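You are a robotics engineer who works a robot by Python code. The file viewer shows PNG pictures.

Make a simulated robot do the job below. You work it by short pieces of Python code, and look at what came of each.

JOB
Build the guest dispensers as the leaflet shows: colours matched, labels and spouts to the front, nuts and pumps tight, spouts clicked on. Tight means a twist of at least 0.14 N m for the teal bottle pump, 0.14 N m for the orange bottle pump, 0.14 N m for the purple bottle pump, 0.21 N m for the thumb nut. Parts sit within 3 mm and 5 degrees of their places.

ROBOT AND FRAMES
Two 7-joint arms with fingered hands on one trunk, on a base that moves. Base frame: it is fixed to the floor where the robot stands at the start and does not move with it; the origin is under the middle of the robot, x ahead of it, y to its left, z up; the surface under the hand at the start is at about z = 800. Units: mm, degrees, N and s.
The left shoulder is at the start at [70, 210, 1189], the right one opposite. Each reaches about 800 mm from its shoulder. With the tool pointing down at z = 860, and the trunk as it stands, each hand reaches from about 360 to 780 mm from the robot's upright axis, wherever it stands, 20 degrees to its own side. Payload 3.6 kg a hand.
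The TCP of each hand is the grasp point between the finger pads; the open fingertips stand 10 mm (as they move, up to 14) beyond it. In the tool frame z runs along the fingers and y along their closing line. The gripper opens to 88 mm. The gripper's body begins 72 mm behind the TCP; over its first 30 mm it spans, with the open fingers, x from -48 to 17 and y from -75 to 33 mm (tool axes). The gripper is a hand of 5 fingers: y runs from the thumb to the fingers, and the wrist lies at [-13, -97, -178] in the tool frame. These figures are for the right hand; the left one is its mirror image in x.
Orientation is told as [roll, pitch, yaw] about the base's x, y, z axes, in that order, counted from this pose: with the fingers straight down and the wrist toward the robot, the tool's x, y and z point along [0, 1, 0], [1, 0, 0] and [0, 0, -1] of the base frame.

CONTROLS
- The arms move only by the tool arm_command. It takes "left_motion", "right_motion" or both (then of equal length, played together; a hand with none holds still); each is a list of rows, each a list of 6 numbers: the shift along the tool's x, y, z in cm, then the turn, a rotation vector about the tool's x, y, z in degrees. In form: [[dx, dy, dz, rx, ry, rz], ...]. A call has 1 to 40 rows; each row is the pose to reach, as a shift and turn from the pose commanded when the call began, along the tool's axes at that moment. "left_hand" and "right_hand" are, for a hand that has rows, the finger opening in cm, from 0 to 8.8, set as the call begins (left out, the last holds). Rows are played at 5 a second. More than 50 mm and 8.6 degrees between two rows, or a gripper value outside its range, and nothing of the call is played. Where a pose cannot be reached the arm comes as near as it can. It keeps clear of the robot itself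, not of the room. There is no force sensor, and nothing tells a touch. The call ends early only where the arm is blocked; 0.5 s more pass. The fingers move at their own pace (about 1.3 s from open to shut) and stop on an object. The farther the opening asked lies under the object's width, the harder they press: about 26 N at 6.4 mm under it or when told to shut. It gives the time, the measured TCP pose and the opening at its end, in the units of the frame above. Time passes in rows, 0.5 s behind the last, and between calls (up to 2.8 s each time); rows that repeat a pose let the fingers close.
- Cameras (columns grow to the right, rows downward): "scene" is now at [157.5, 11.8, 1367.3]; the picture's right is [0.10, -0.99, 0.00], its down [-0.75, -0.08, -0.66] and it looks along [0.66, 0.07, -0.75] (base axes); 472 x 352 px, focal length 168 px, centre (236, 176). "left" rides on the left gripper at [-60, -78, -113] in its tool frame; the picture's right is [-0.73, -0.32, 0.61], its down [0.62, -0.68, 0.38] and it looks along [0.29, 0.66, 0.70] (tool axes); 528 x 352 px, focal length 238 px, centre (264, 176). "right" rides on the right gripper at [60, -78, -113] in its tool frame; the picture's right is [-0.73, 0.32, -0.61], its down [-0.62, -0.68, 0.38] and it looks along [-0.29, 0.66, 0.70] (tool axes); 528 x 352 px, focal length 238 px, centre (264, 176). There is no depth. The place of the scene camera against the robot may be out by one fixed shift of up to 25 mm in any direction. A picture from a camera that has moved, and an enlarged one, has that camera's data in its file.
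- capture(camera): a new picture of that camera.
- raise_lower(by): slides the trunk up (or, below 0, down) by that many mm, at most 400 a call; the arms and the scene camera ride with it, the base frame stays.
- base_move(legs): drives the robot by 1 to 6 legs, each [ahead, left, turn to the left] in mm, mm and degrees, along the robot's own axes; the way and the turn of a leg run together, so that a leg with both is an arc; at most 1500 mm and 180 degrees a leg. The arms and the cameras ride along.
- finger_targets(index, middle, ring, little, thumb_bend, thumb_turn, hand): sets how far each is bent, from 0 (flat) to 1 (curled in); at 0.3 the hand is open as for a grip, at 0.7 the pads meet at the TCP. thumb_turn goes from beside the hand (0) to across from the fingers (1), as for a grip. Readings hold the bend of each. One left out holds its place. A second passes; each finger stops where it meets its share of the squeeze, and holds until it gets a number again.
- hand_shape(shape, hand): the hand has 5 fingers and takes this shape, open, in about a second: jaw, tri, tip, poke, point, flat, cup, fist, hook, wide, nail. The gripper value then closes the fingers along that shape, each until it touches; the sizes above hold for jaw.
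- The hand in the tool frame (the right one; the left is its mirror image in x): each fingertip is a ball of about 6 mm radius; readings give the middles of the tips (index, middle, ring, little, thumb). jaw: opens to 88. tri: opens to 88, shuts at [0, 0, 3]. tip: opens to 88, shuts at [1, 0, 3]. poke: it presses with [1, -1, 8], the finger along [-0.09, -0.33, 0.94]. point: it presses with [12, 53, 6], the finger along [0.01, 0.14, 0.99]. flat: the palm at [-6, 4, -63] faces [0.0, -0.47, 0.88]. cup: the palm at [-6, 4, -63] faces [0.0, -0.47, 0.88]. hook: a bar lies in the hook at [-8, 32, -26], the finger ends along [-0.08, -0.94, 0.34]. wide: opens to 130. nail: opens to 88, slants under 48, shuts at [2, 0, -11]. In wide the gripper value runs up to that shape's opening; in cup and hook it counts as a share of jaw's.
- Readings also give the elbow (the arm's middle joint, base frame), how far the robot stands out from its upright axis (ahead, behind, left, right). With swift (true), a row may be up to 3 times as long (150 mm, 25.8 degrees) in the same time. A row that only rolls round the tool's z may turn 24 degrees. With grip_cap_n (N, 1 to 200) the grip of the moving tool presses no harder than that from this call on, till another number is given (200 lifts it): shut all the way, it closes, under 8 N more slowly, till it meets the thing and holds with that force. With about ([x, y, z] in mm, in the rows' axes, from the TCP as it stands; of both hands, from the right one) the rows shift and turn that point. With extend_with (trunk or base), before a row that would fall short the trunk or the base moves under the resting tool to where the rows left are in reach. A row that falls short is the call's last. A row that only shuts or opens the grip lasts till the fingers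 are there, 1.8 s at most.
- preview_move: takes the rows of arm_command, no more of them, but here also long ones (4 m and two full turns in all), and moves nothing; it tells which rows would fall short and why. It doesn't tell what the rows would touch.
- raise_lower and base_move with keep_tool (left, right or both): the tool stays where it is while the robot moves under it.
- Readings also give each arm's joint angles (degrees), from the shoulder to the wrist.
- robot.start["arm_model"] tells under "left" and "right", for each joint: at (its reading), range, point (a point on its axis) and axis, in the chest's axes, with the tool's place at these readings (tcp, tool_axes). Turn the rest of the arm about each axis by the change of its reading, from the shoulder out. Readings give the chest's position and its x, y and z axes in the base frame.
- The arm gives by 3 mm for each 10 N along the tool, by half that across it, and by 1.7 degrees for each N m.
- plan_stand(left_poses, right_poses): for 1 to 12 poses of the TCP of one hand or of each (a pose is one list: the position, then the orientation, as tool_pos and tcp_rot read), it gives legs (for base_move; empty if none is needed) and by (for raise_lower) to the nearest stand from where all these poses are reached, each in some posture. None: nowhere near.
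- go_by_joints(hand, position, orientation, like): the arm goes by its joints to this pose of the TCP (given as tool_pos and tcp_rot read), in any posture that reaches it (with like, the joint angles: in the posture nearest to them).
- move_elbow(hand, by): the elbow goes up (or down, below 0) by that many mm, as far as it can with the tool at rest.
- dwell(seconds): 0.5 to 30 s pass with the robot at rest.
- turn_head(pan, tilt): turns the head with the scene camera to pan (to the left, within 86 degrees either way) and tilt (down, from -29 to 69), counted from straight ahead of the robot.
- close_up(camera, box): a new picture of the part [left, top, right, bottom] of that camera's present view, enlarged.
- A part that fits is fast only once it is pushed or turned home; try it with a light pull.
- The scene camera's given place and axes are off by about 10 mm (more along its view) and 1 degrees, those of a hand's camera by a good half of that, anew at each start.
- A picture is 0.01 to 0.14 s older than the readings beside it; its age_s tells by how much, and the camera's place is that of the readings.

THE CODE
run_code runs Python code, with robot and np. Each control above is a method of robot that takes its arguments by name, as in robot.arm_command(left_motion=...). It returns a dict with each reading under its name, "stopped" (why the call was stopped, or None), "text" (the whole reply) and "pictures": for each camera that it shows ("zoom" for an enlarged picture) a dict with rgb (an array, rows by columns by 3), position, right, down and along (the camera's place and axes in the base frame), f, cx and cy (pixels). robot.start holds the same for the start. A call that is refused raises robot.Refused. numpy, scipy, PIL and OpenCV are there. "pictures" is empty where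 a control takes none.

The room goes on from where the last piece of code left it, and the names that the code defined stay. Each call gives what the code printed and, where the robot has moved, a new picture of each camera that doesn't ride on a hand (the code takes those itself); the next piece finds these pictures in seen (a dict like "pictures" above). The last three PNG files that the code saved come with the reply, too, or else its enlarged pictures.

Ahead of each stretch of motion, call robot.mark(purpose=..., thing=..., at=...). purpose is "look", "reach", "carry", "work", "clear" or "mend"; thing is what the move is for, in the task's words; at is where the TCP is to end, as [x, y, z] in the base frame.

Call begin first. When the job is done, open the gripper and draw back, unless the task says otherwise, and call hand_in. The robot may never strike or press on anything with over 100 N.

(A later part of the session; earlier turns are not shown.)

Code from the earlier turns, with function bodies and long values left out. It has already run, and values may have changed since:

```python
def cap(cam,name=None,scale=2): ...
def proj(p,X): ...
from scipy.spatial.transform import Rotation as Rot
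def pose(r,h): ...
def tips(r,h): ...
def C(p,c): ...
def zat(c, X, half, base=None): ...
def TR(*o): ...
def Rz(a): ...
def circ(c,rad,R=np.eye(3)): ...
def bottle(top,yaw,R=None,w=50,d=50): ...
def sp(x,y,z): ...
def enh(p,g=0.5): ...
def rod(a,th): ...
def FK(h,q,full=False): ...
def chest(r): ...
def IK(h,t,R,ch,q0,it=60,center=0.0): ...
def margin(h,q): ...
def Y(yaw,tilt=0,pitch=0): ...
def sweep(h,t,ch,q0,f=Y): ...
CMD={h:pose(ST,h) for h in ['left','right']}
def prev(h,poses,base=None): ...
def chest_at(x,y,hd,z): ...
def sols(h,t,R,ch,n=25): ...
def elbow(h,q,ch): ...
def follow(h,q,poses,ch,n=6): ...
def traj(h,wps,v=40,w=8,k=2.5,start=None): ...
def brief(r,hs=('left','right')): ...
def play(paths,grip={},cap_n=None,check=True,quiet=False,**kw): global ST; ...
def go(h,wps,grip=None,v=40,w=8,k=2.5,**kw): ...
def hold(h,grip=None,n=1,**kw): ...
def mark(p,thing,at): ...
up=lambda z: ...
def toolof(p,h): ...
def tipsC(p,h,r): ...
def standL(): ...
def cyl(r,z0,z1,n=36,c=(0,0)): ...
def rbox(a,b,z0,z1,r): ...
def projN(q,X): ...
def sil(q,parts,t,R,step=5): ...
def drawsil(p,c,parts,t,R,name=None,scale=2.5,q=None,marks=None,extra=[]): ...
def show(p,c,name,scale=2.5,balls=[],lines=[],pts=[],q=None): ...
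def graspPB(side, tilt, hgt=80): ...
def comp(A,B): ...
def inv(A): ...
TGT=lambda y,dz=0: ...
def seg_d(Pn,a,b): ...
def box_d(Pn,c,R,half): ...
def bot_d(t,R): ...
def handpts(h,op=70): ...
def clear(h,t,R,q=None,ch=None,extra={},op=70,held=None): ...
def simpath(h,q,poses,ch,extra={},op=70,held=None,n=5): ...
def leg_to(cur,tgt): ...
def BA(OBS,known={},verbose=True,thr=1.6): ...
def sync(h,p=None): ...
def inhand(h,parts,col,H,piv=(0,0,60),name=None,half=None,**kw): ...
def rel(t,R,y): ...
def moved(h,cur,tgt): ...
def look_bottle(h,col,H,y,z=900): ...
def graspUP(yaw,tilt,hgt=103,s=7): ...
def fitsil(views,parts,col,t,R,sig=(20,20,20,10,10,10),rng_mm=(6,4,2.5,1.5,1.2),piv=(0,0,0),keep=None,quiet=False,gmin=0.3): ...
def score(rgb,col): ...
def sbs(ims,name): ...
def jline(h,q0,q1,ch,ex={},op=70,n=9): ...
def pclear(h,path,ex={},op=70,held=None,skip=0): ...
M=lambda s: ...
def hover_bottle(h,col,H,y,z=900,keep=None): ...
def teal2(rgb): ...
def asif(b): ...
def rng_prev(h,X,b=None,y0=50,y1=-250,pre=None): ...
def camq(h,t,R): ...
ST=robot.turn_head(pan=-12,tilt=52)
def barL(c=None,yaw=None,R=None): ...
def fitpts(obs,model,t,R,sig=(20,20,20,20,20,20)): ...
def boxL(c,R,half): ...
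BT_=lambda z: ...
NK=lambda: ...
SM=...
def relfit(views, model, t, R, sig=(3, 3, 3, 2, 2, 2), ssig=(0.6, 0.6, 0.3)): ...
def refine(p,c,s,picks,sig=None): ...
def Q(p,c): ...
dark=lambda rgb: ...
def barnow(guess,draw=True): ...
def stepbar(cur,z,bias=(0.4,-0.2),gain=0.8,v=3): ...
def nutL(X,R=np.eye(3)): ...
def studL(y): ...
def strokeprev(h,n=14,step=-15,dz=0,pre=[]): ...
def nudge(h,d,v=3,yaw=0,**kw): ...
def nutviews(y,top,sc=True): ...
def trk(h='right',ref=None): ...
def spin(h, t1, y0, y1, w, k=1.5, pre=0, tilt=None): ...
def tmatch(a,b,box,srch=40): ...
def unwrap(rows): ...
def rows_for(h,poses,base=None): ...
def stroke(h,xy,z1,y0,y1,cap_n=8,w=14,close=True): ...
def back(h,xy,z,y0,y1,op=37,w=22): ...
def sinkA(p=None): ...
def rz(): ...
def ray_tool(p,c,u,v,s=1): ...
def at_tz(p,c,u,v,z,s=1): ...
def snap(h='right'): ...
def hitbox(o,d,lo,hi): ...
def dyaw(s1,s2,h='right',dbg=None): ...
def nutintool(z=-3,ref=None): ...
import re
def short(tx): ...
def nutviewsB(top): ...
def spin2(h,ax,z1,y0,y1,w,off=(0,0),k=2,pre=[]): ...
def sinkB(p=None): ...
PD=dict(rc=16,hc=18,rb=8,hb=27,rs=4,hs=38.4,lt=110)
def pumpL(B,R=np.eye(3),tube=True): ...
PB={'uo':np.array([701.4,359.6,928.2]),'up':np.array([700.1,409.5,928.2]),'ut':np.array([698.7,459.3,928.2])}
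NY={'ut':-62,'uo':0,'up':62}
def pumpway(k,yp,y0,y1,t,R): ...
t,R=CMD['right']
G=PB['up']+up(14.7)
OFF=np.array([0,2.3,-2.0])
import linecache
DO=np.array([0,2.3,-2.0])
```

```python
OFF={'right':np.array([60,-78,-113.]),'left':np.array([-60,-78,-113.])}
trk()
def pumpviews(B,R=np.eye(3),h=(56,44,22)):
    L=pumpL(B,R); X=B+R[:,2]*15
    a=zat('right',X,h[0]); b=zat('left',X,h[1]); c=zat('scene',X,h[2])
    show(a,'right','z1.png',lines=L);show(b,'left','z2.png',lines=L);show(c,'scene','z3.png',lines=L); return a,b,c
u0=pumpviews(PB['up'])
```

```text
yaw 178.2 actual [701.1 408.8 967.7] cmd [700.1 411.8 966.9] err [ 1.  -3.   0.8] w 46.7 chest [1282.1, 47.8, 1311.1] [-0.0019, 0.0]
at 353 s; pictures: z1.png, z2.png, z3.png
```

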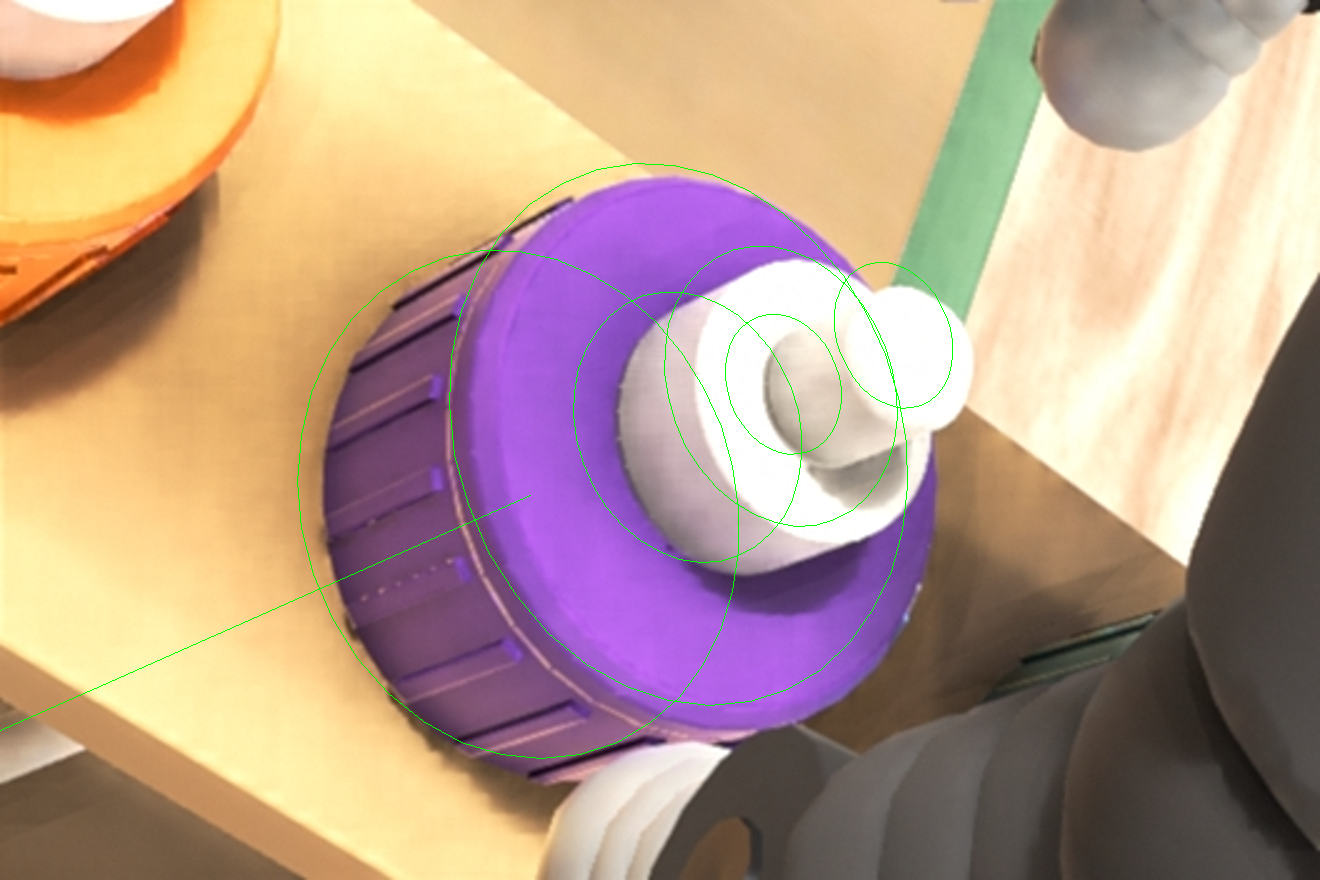

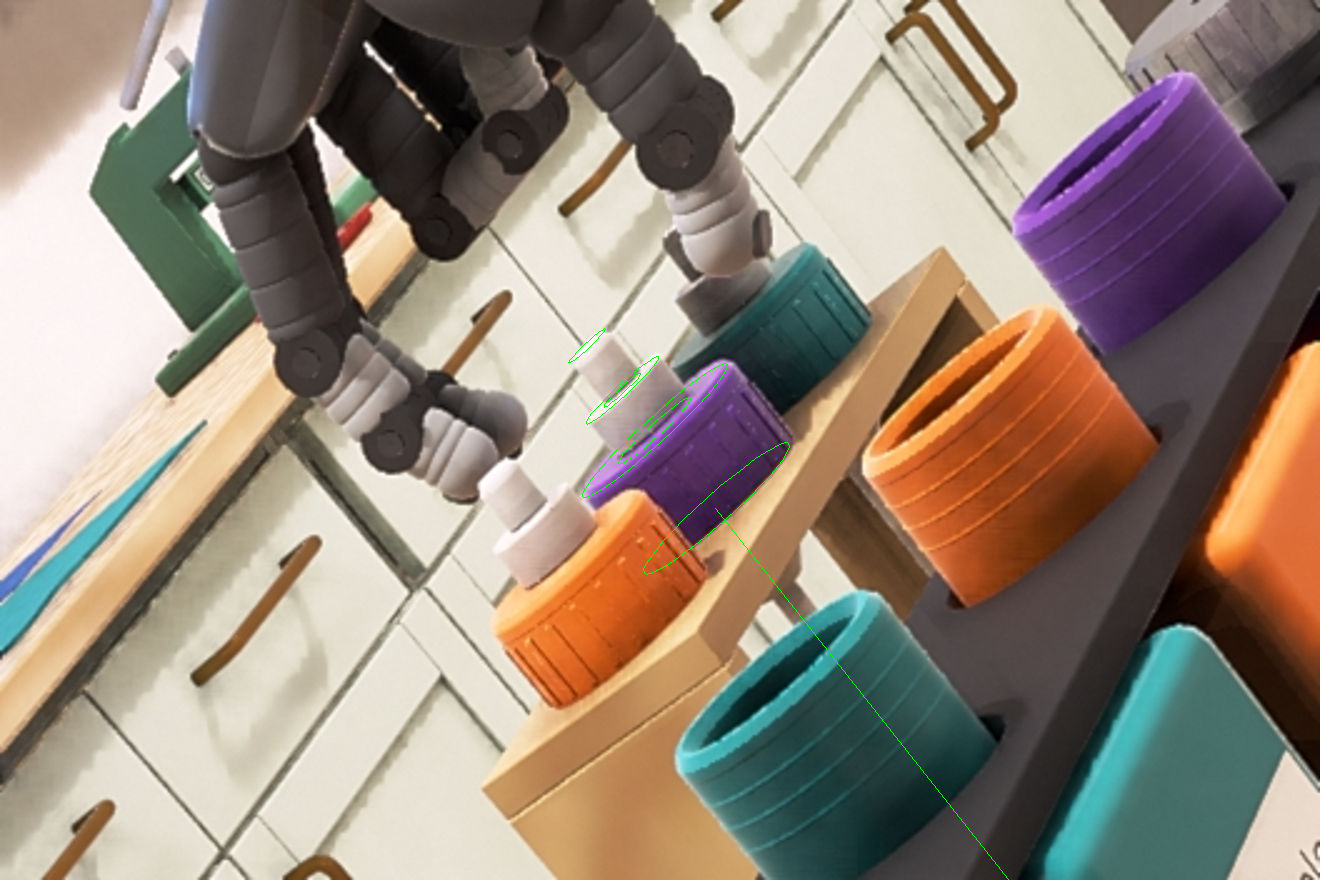

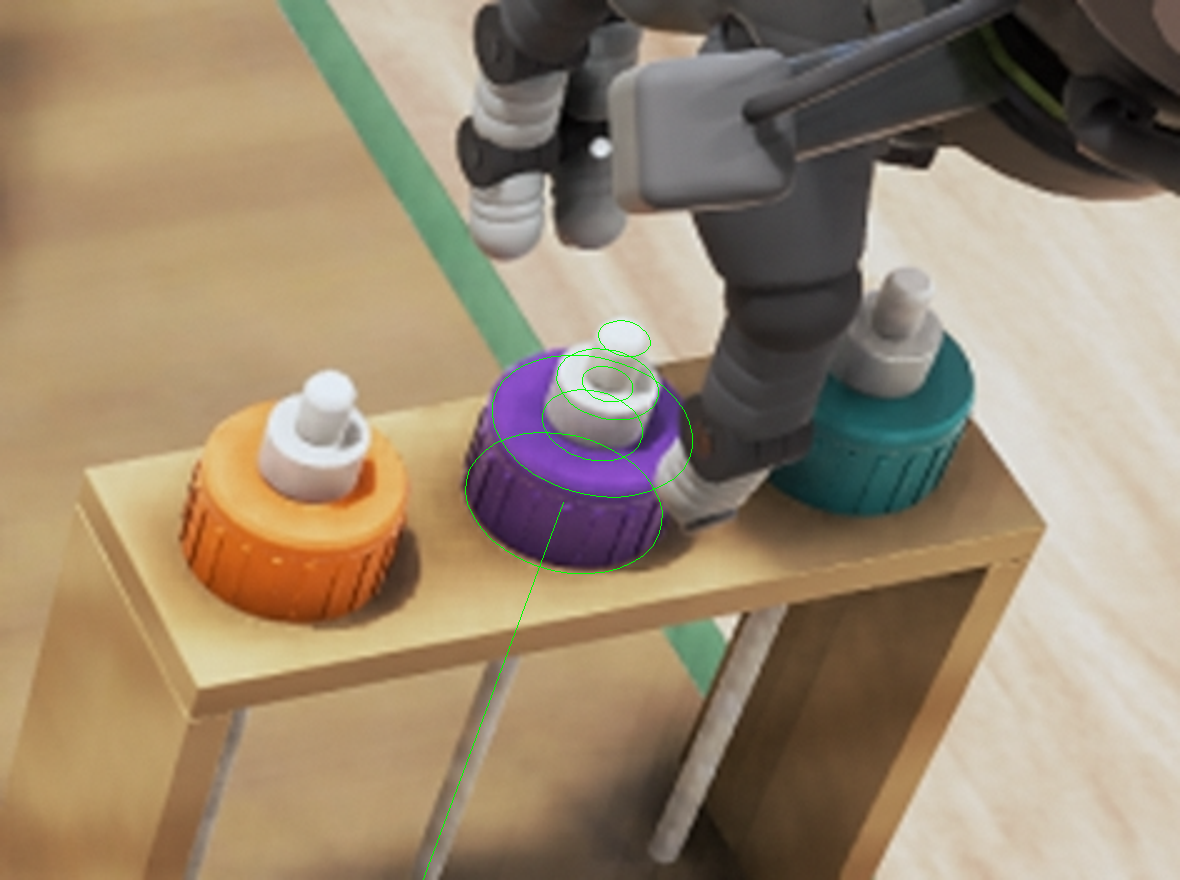

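```python
a,b,c=u0
for z in (10.5,12,13.5): print(at_tz(a,'right',812,401,z,2.5), at_tz(a,'right',705,449,z+8.6,2.5))
q=C(c,'scene'); print([ (z,np.round(proj(q,np.r_[PB['ut'][:2],z])*2.5).tolist()) for z in (835,830,825,820,815)])
print(TR((a,'right',2.5,812,401),(b,'left',2.5,626,390),(c,'scene',2.5,607,383)))
tp=[TR((b,'left',2.5,*u1),(c,'scene',2.5,*u2))[0] for u1,u2 in (((467,466),(507,226)),((497,424),(588,216)),((724,243),(697,492)))]; print(np.round(tp,1)); print(tips(ST,'right')[[0,1,4]])
```

```text
[-1.3  0.  10.5] [-0.4 -1.4 19.1]
[-2.  1. 12.] [-1.1 -0.5 20.6]
[-2.7  2.  13.5] [-1.7  0.4 22.1]
[(835, [685.0, 805.0]), (830, [677.0, 822.0]), (825, [670.0, 839.0]), (820, [662.0, 856.0]), (815, [655.0, 873.0])]
(array([699.6, 410.9, 955.2]), [0.8, 0.3, 1.0])
[[670.8 402.8 964.2]
 [672.3 416.2 964.9]
 [732.4 407.4 964.8]]
[[671.6 401.4 965.3]
 [672.2 416.6 964. ]
 [732.2 406.4 966.3]]
at 353 s; pictures: none, as the robot has not moved
```

```python
PD['lt']=107
t,R=CMD['right']; g=t+R@[-1.5,0.5,24.0]
r=go('right',[(g+up(8),R,12),(g,R,7)],k=1.5,quiet=True)
hold('right',0,1,cap_n=8,quiet=True); print(ST['right_fingertips'],ST['right_gripper_width'])
mark('carry','purple bottle pump',sp(0,62,972))
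r=go('right',[(g+up(18),R,9)],k=1); tm=trk()
u1=pumpviews(PB['up']+up(18),h=(60,44,30))
```

```text
[[6.9, 18.9, 3.0], [-6.9, 17.7, 3.2], [-21.3, -6.0, -48.8], [-30.2, -7.2, -53.8], [0.6, -21.0, 1.3]] 29.0
t=356.6 stopped=None
 right: [701.3 411.9 961.6] rpy [-0.3, 0.0, 178.2] err [ 1.6 -1.4  0.7] [0.3, -0.01, 0.2] w=26.4 q=[84, 61, -114, 87, -125, 32, -127]
 right joints allow a turn about the tool's z of: [110.0, -10.0]
yaw 178.2 actual [700.5 412.4 962.1] cmd [699.7 413.3 960.9] err [ 0.9 -0.9  1.2] w 26.4 chest [1282.1, 47.8, 1311.1] [-0.0019, 0.0]
at 357 s; pictures: scene, z1.png, z2.png, z3.png
```

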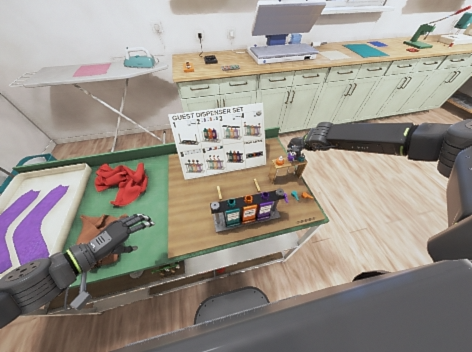

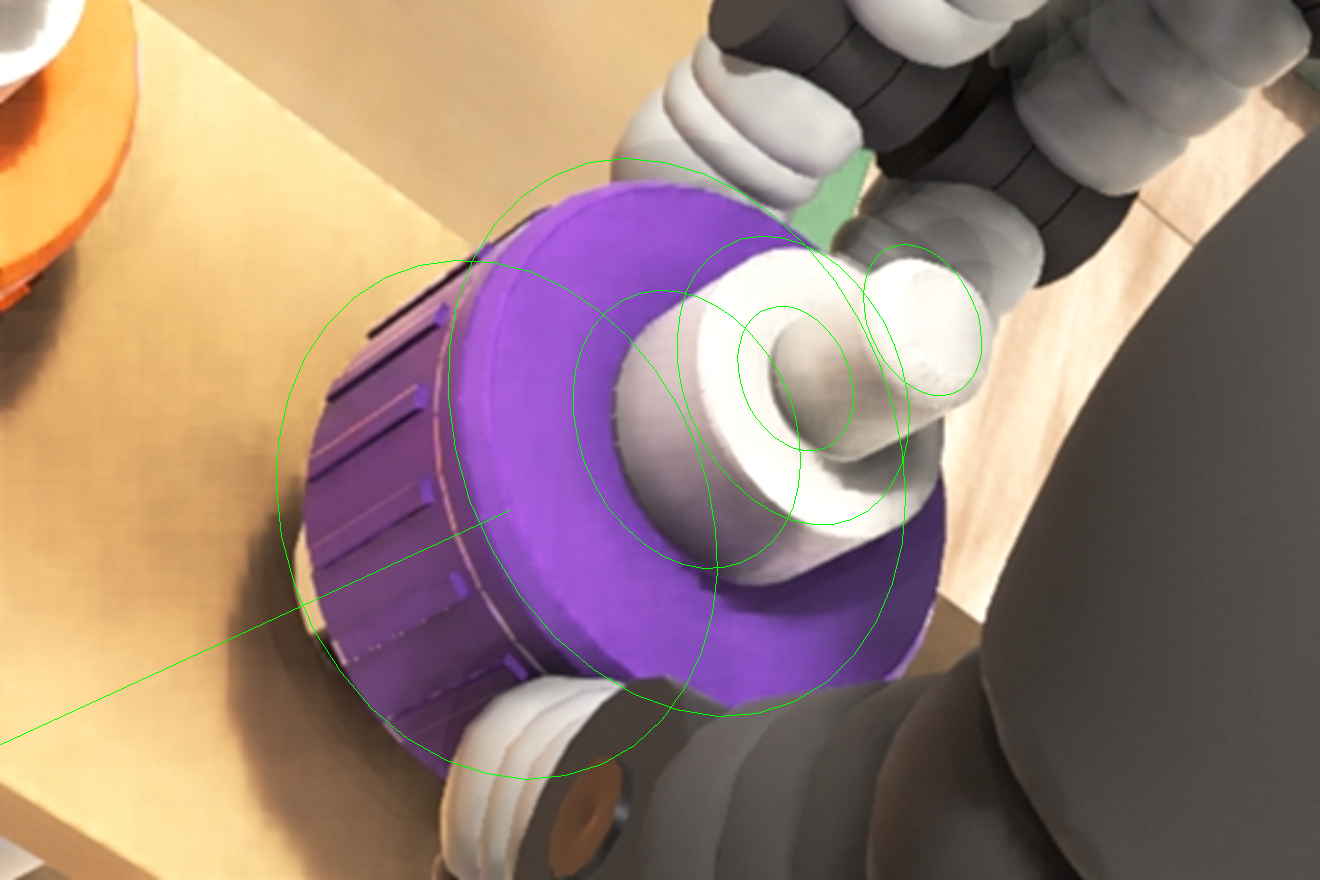

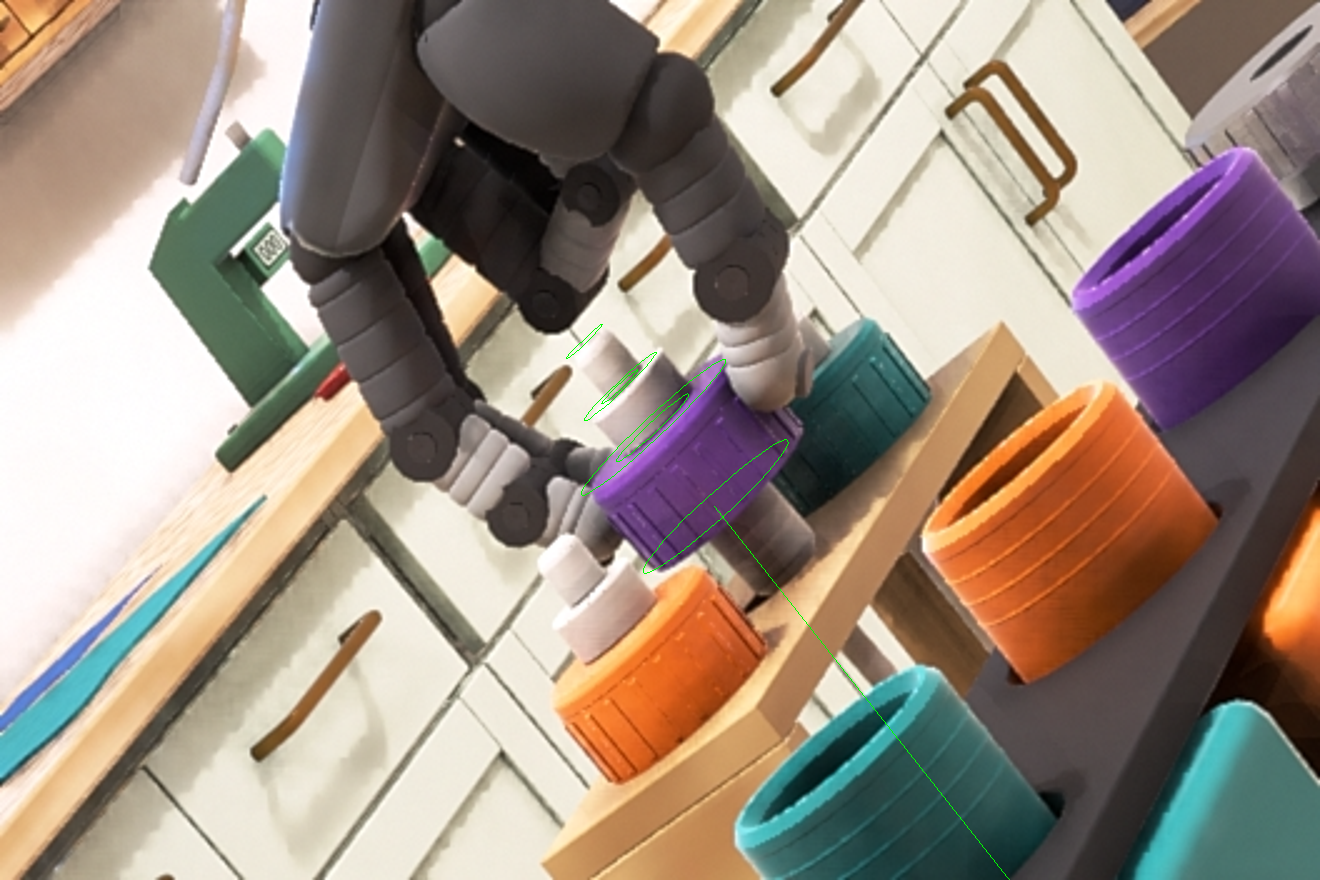

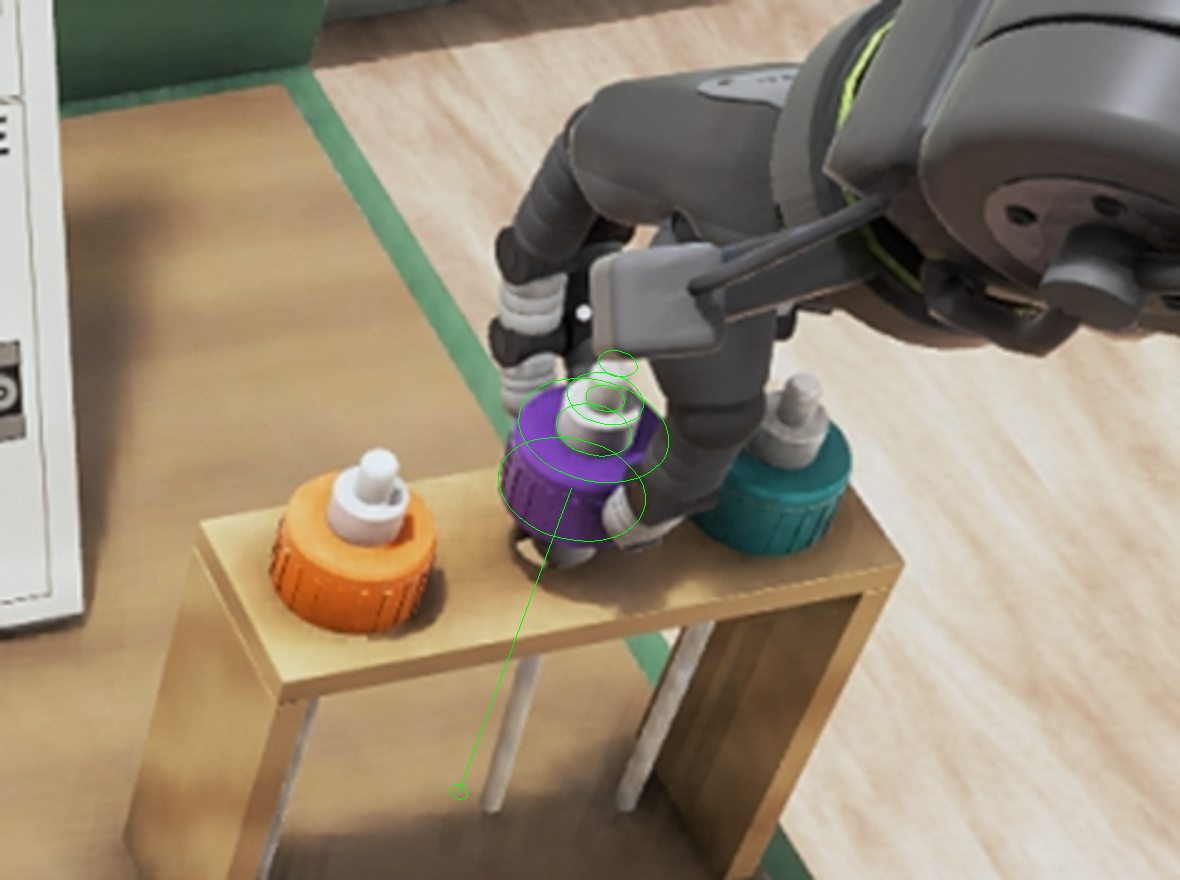

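```python
bb=zat('left',PB['up']-up(10),44); show(bb,'left','z2.png',lines=pumpL(PB['up']+up(18)))
aa=cap('right'); show(aa,'right','z1.png',lines=pumpL(PB['up']+up(18)))
```

```text
at 357 s; pictures: z2.png, z1.png
```

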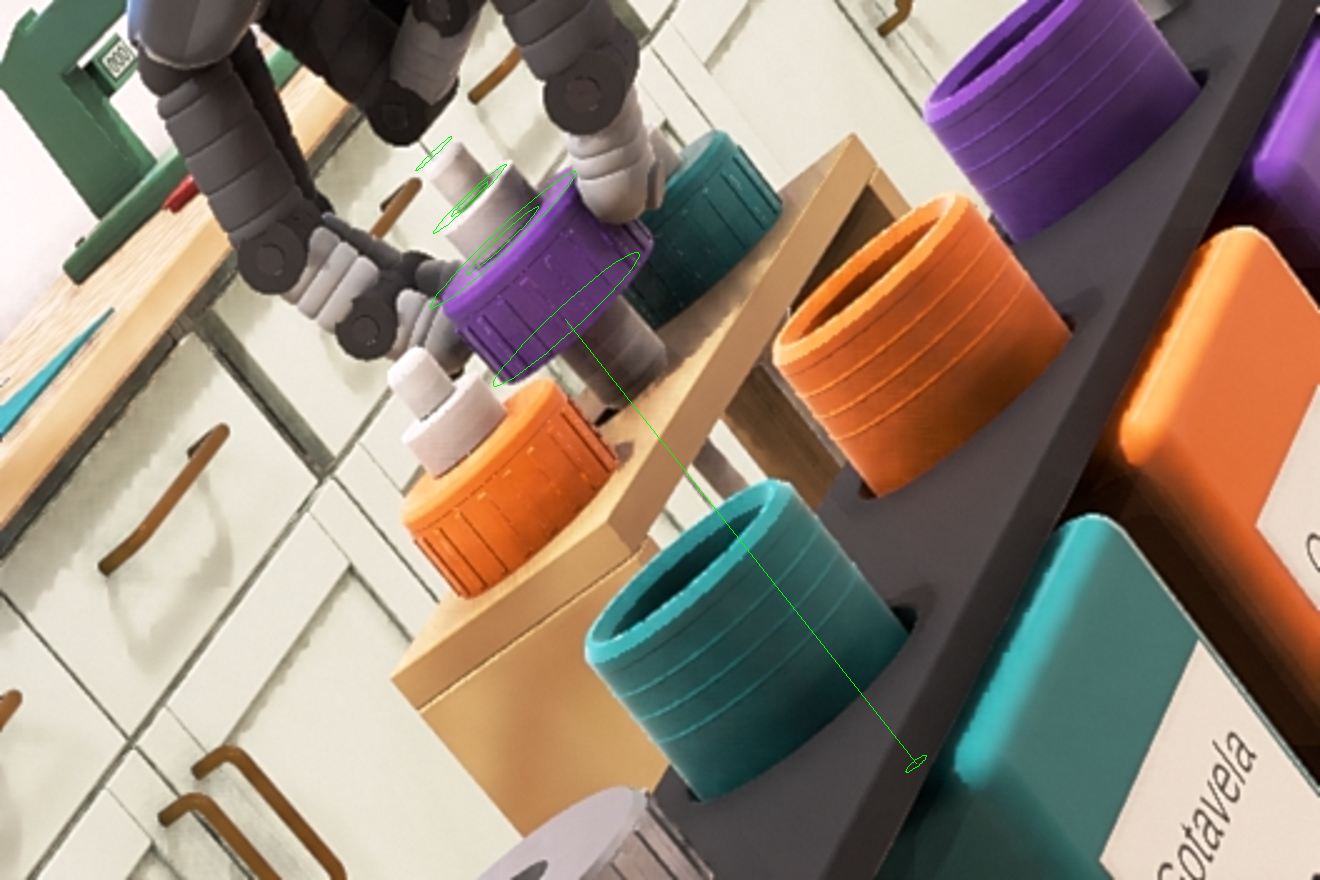

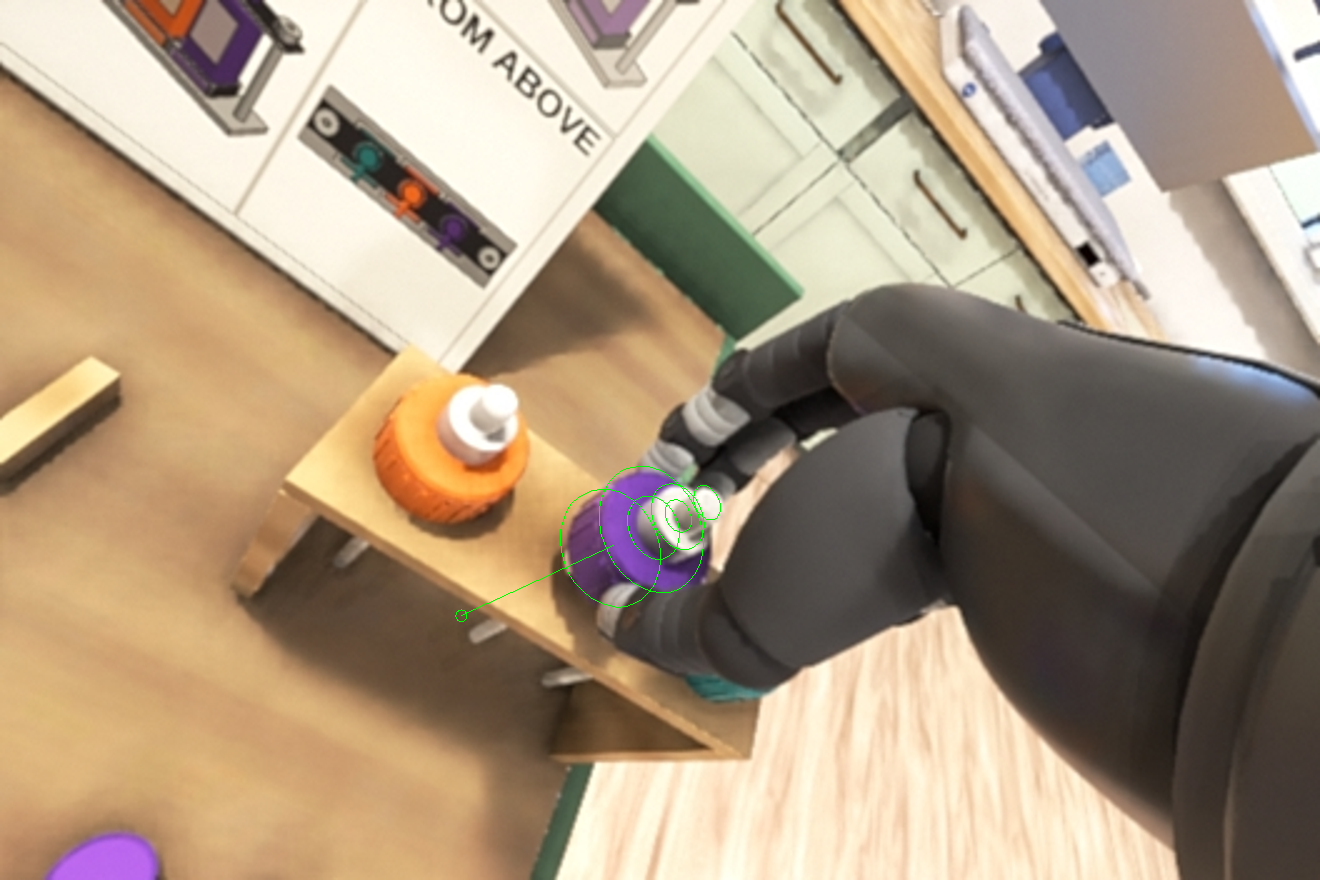

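```python
PM={'stem':(0,0,37.8),'boss':(0,0,27.6),'tip':(0,0,-107),'bot':(0,0,0)}
O=fitpts([(C(u1[0],'right'),2.5,{'boss':(821,393),'stem':(930,328)},0.25),(C(aa,'right'),2.5,{'tip':(474,636)},1.0),(C(u1[1],'left'),2.5,{'stem':(591,343),'boss':(627,388)},0.6),(C(u1[2],'scene'),2.5,{'boss':(597,402),'tip':(492,808)},1)],PM,PB['up']+up(18),np.eye(3),sig=(20,20,20,20,20,0.1))
T=toolof(aa,'right'); H=comp(inv(T),O); print(H[0],H[1][:,2], 'tip',O[0]-107*O[1][:,2],'tilt',np.degrees(np.arccos(O[1][2,2])))
print(TR((aa,'right',2.5,474,636),(u1[2],'scene',2.5,492,808)))
```

```text
res [-2.3, -0.3, -1.1, -0.6, -1.8, 0.3, -1.1, 1.0, -0.6, 0.4, 4.2, -0.6, 0.5, -1.4]
pose [700.9 411.7 945.2] [2.67, -2.15, -0.05]
[ 1.2 -1.3 17.3] [ 0.  0. -1.] tip [705.  416.7 838.4] tilt 3.4279336584035245
(array([701.6, 419.7, 832.1]), [0.3, 0.3])
at 357 s; pictures: none, as the robot has not moved
```

```python
def upright(Rh,H,yaw=None):
    # hand rotation nearest to Rh that makes the held thing's z axis vertical
    z=Rh@H[1][:,2]; ax=np.cross(z,[0,0,1]); return Rot.from_rotvec(ax/np.linalg.norm(ax)*np.arcsin(min(1,np.linalg.norm(ax)))).as_matrix()@Rh
def handfor(B,yaw,H,do=None):
    R=upright(Y(yaw),H); return np.array(B,float)-R@H[0]+(DO if do is None else do),R
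t,R=CMD['right']; e=t-(T[0]+pose(ST,'right')[0])/2; print(e)
N=sp(0,62,0); B0=np.array([700.3,409.8,0])
W=[handfor(B0+up(965),178,H,e)+(12,2),handfor(B0+up(1078),178,H,e)+(22,),handfor((B0+N)/2+up(1098),198,H)+(35,),handfor(N+up(1098),218,H)+(30,),handfor(N+up(1088),218,H)+(8,)]
r=go('right',W); trk()
def tubeviews(B,y,hs=(70,44,26)):
    L=pumpL(B)+[circ(sp(0,y,968.3),11.7),circ(sp(0,y,968.3),9)]; X=sp(0,y,975)
    a=zat('right',X,hs[0]); b=zat('left',X+up(0),hs[1]); c=zat('scene',X,hs[2])
    show(a,'right','z1.png',lines=L);show(b,'left','z2.png',lines=L);show(c,'scene','z3.png',lines=L); return a,b,c
u2=tubeviews(N+up(1088),62,hs=(44,44,24))
```

```text
[-0.9  0.9 -1.2]
t=360.6 stopped=None
 right: [ 863.7  239.  1104.3] rpy [2.7, -2.2, -142.1] err [ 1.2 -1.2  1. ] [-0.18, -0.31, -0.04] w=27.1 q=[100, 76, -109, 134, -110, 45, -152]
 right joints allow a turn about the tool's z of: [170.0, -10.0]
yaw 217.9 actual [ 863.   239.1 1104.6] cmd [ 862.5  240.2 1103.3] err [ 0.4 -1.1  1.3] w 27.1 chest [1285.2, 47.8, 1314.4] [-0.0014, -0.0001]
at 361 s; pictures: scene, z1.png, z2.png, z3.png
```

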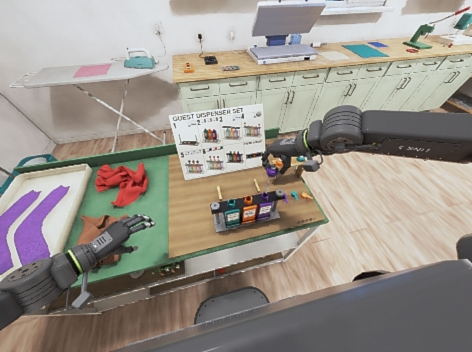

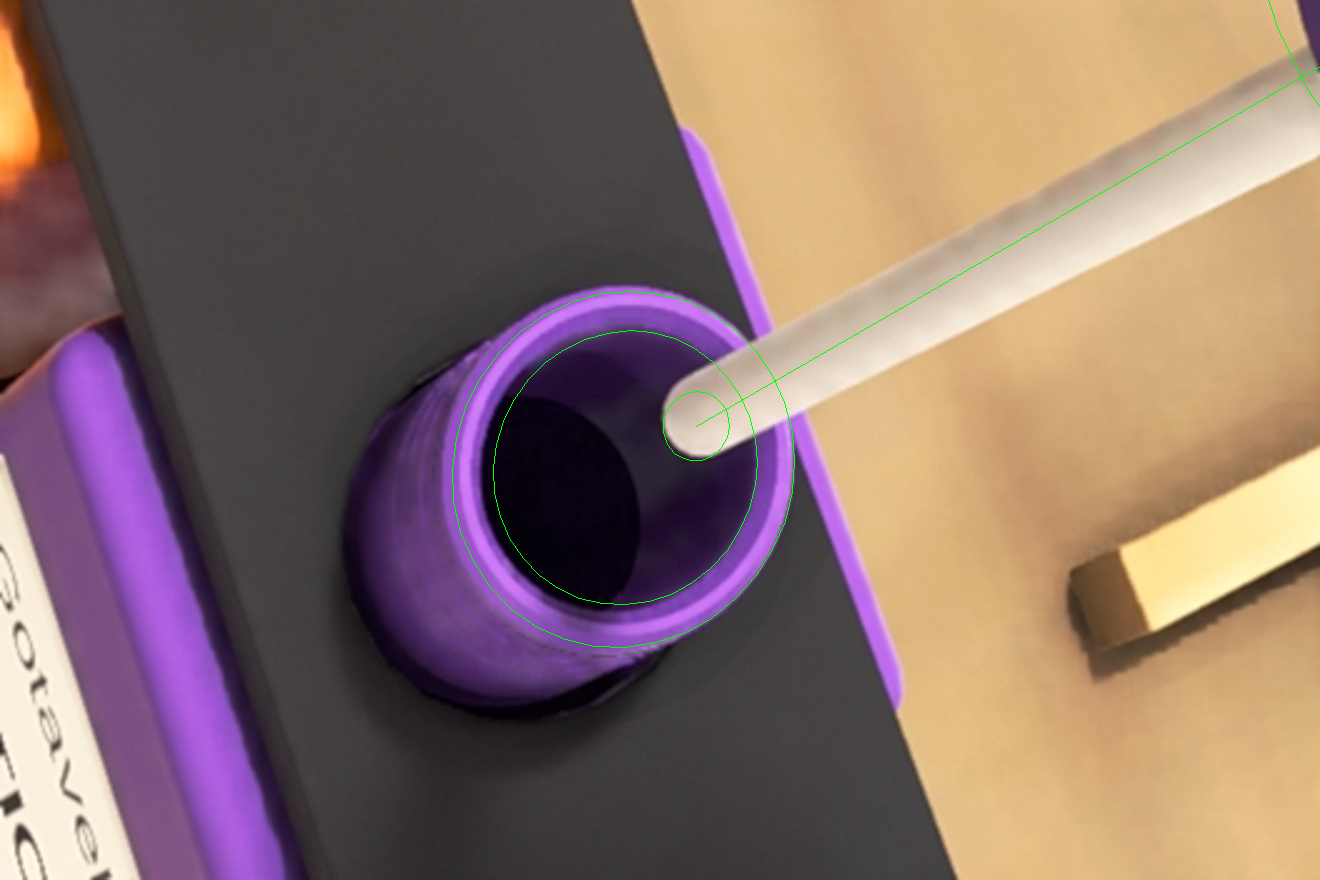

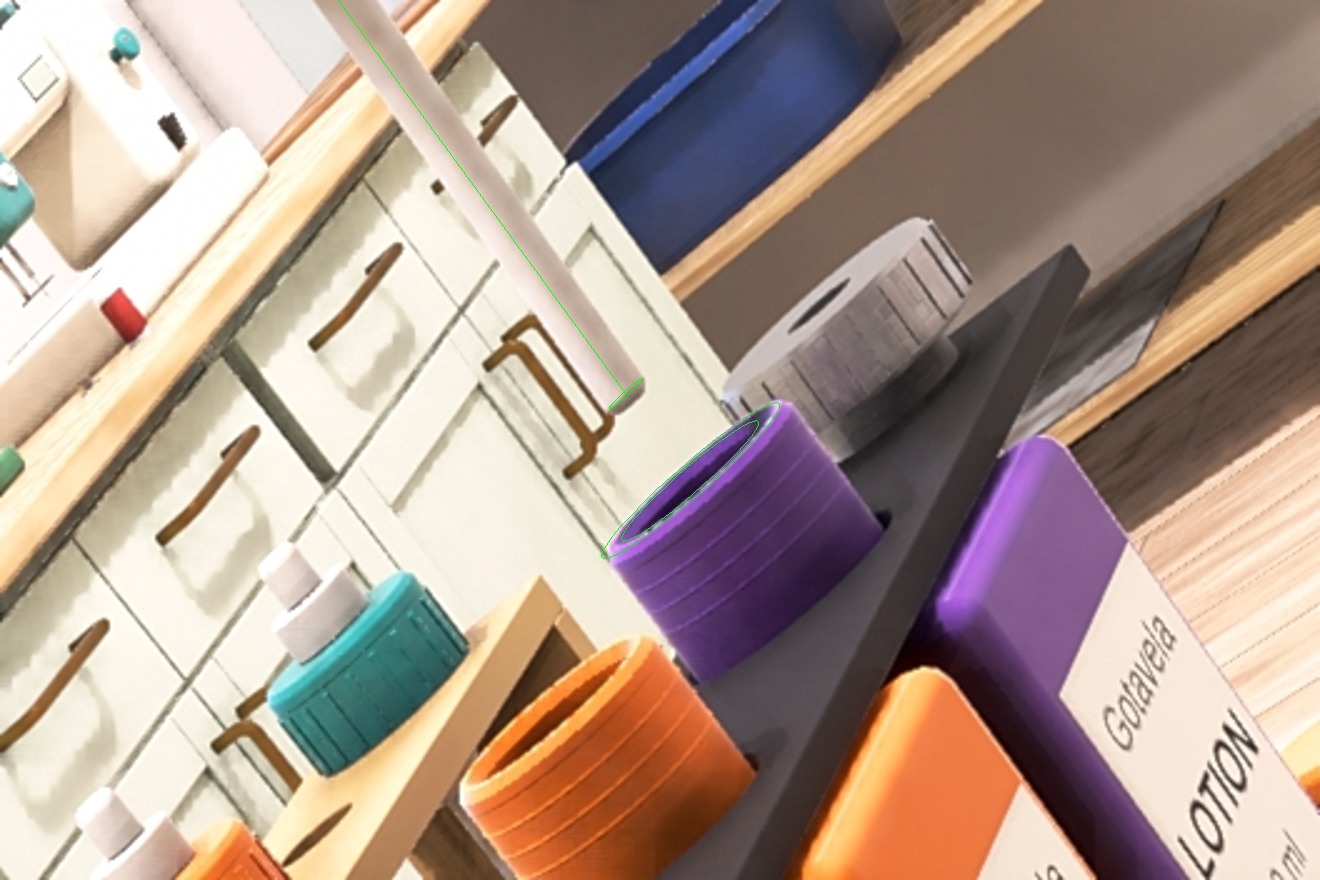

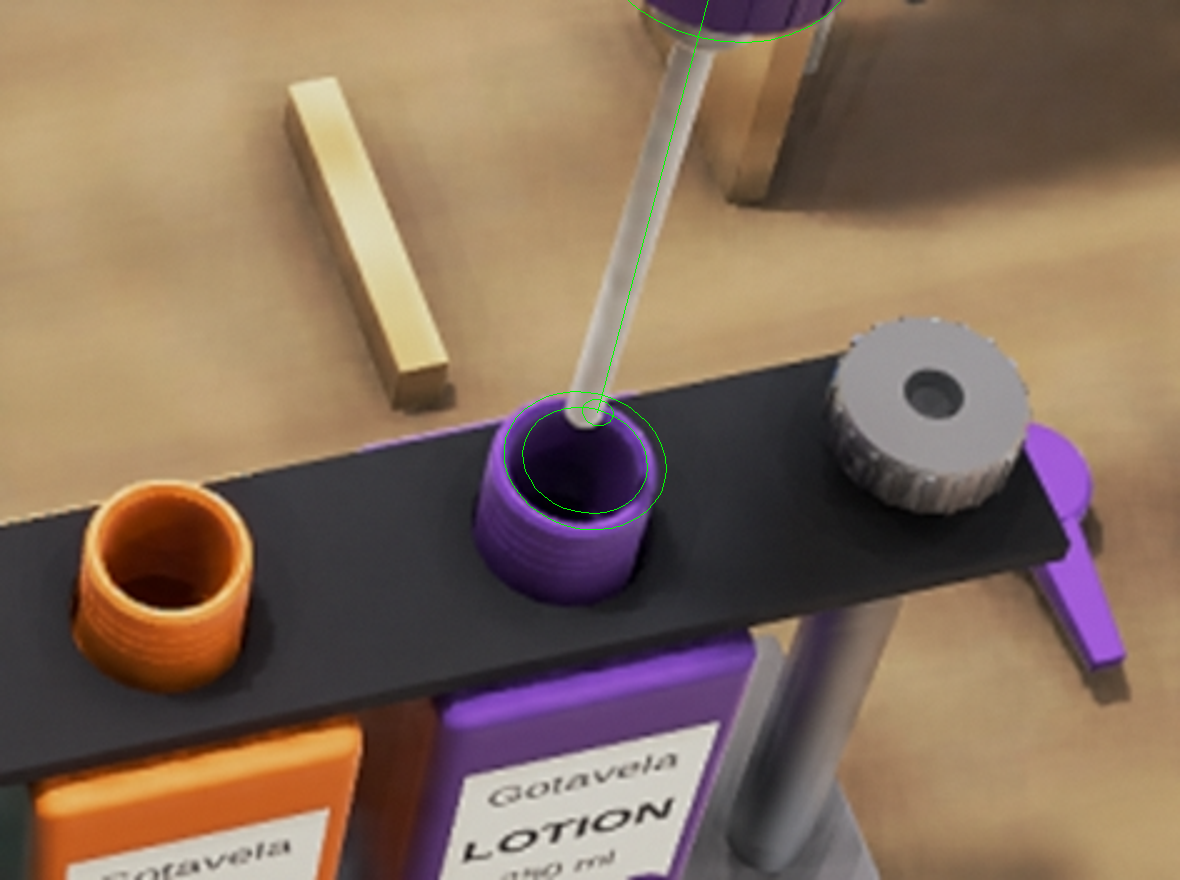

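```python
t,R=CMD['right']; r=go('right',[(t+[0,-0.3,-22],R,12),(t+[0,-0.8,-72],R,20),(t+[0,-1,-86],R,10)],k=2); trk()
def neckviews(y,zb,hs=(70,44,22),R=np.eye(3)):
    B=sp(0,y,zb); L=pumpL(B,R,tube=False)+[circ(sp(0,y,968.3),11.7),circ(sp(0,y,949.3),12.5)]; X=sp(0,y,(zb+10+960)/2)
    a=zat('right',X,hs[0]); b=zat('left',X+up(3),hs[1]); c=zat('scene',X,hs[2])
    show(a,'right','z1.png',lines=L);show(b,'left','z2.png',lines=L);show(c,'scene','z3.png',lines=L); return a,b,c
u3=neckviews(62,1002,hs=(76,48,26))
```

```text
t=362.6 stopped=None
 right: [ 864.3  237.6 1018.2] rpy [2.7, -2.2, -142.1] err [ 1.8 -1.6  0.9] [-0.18, -0.31, -0.04] w=26.0 q=[86, 73, -112, 129, -130, 35, -143]
 right joints allow a turn about the tool's z of: [320.0, -10.0]
yaw 217.9 actual [ 864.1  237.7 1017.8] cmd [ 862.5  239.2 1017.3] err [ 1.5 -1.5  0.5] w 26.0 chest [1285.2, 47.8, 1314.4] [-0.0015, -0.0001]
at 363 s; pictures: scene, z1.png, z2.png, z3.png
```

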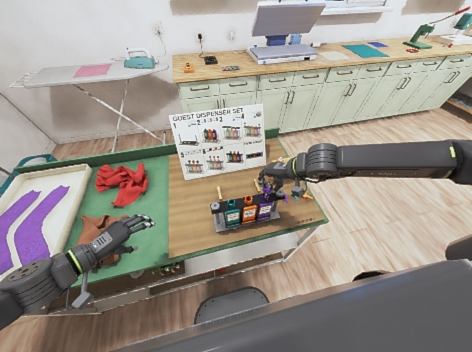

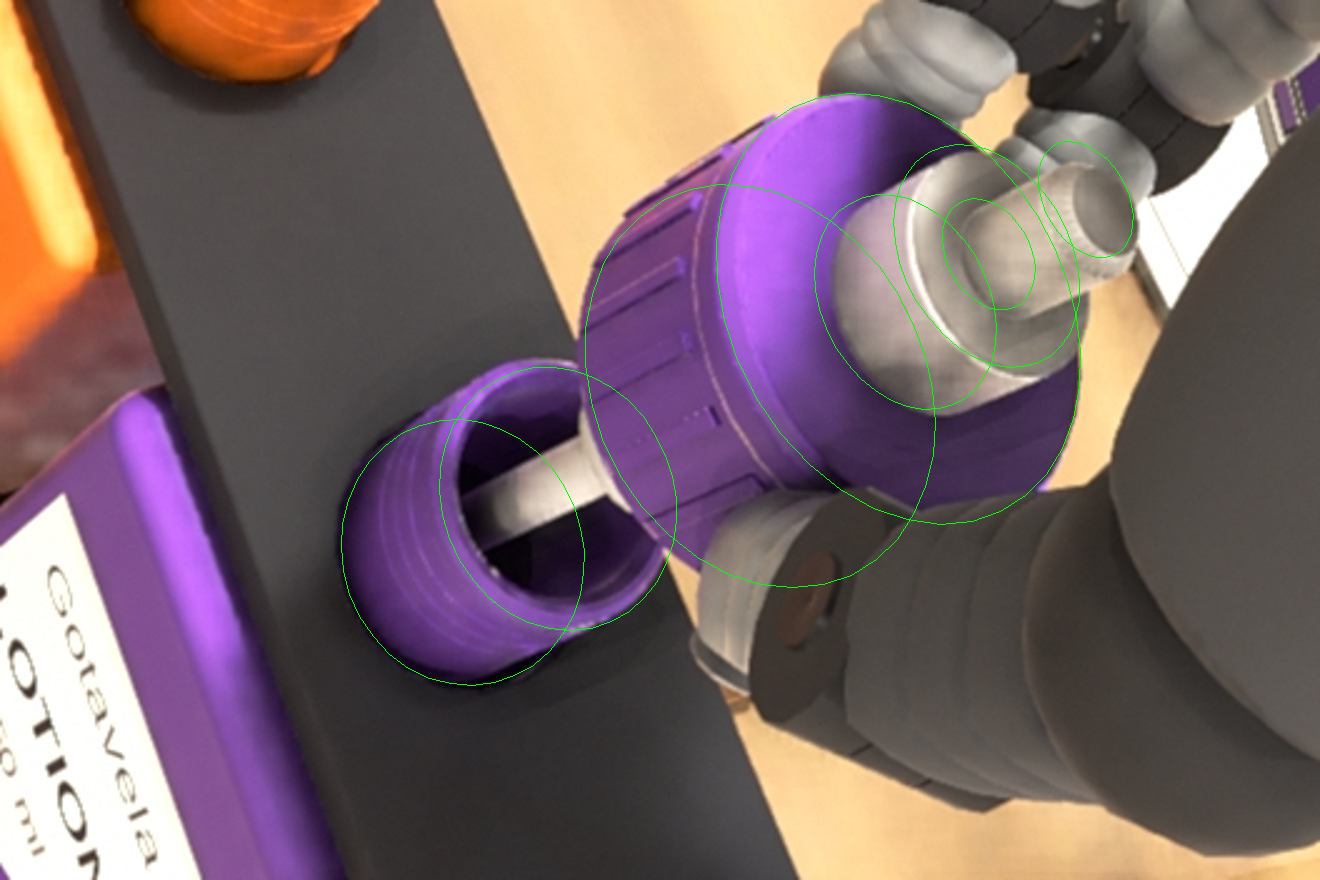

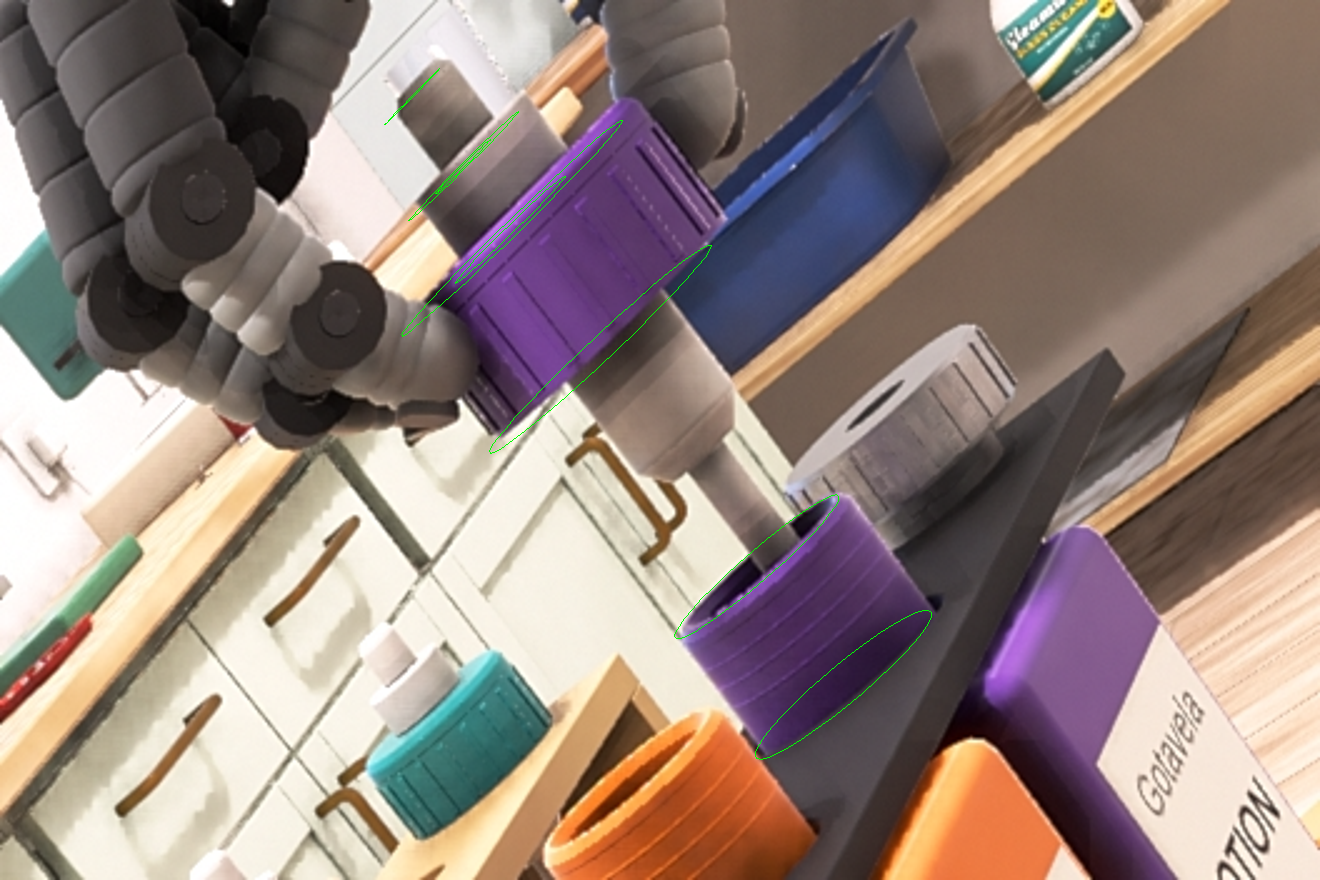

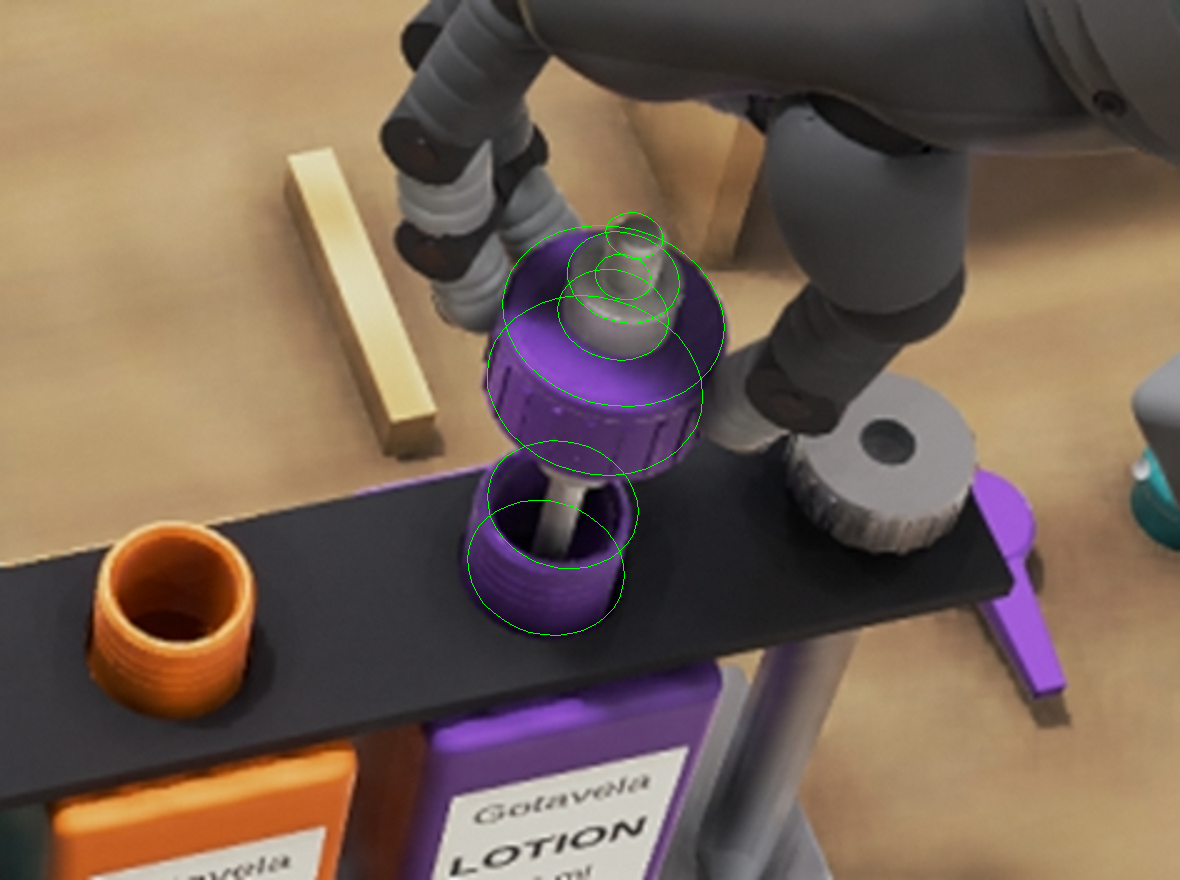

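```python
for y in (-62,0,62): SM['n%d'%y]=(0,y,968.3)
PM['end']=(0,0,-21.5)
O=relfit([(u3[0],'right',2.5,{'boss':(998,266),'stem':(1101,210)},{'n62':(555,493)},0.5),(u3[1],'left',2.5,{'stem':(420,82),'bot':(610,326),'end':(706,460)},{'n62':(764,567)},0.7),(u3[2],'scene',2.5,{'stem':(638,233)},{'n62':(555,503)},0.6)],PM,sp(0,62,1002),np.eye(3),sig=(3,3,3,1.5,1.5,.1),ssig=(1,1,.3))
```

```text
max res 2.2 stand shift [0.07, -0.51, -0.0] | obj in stand [0.82, 64.4, 1003.59] [1.61, -0.42, -1.65] sd [0.62, 0.74, 0.32, 0.97, 0.54, 0.1]
at 363 s; pictures: none, as the robot has not moved
```

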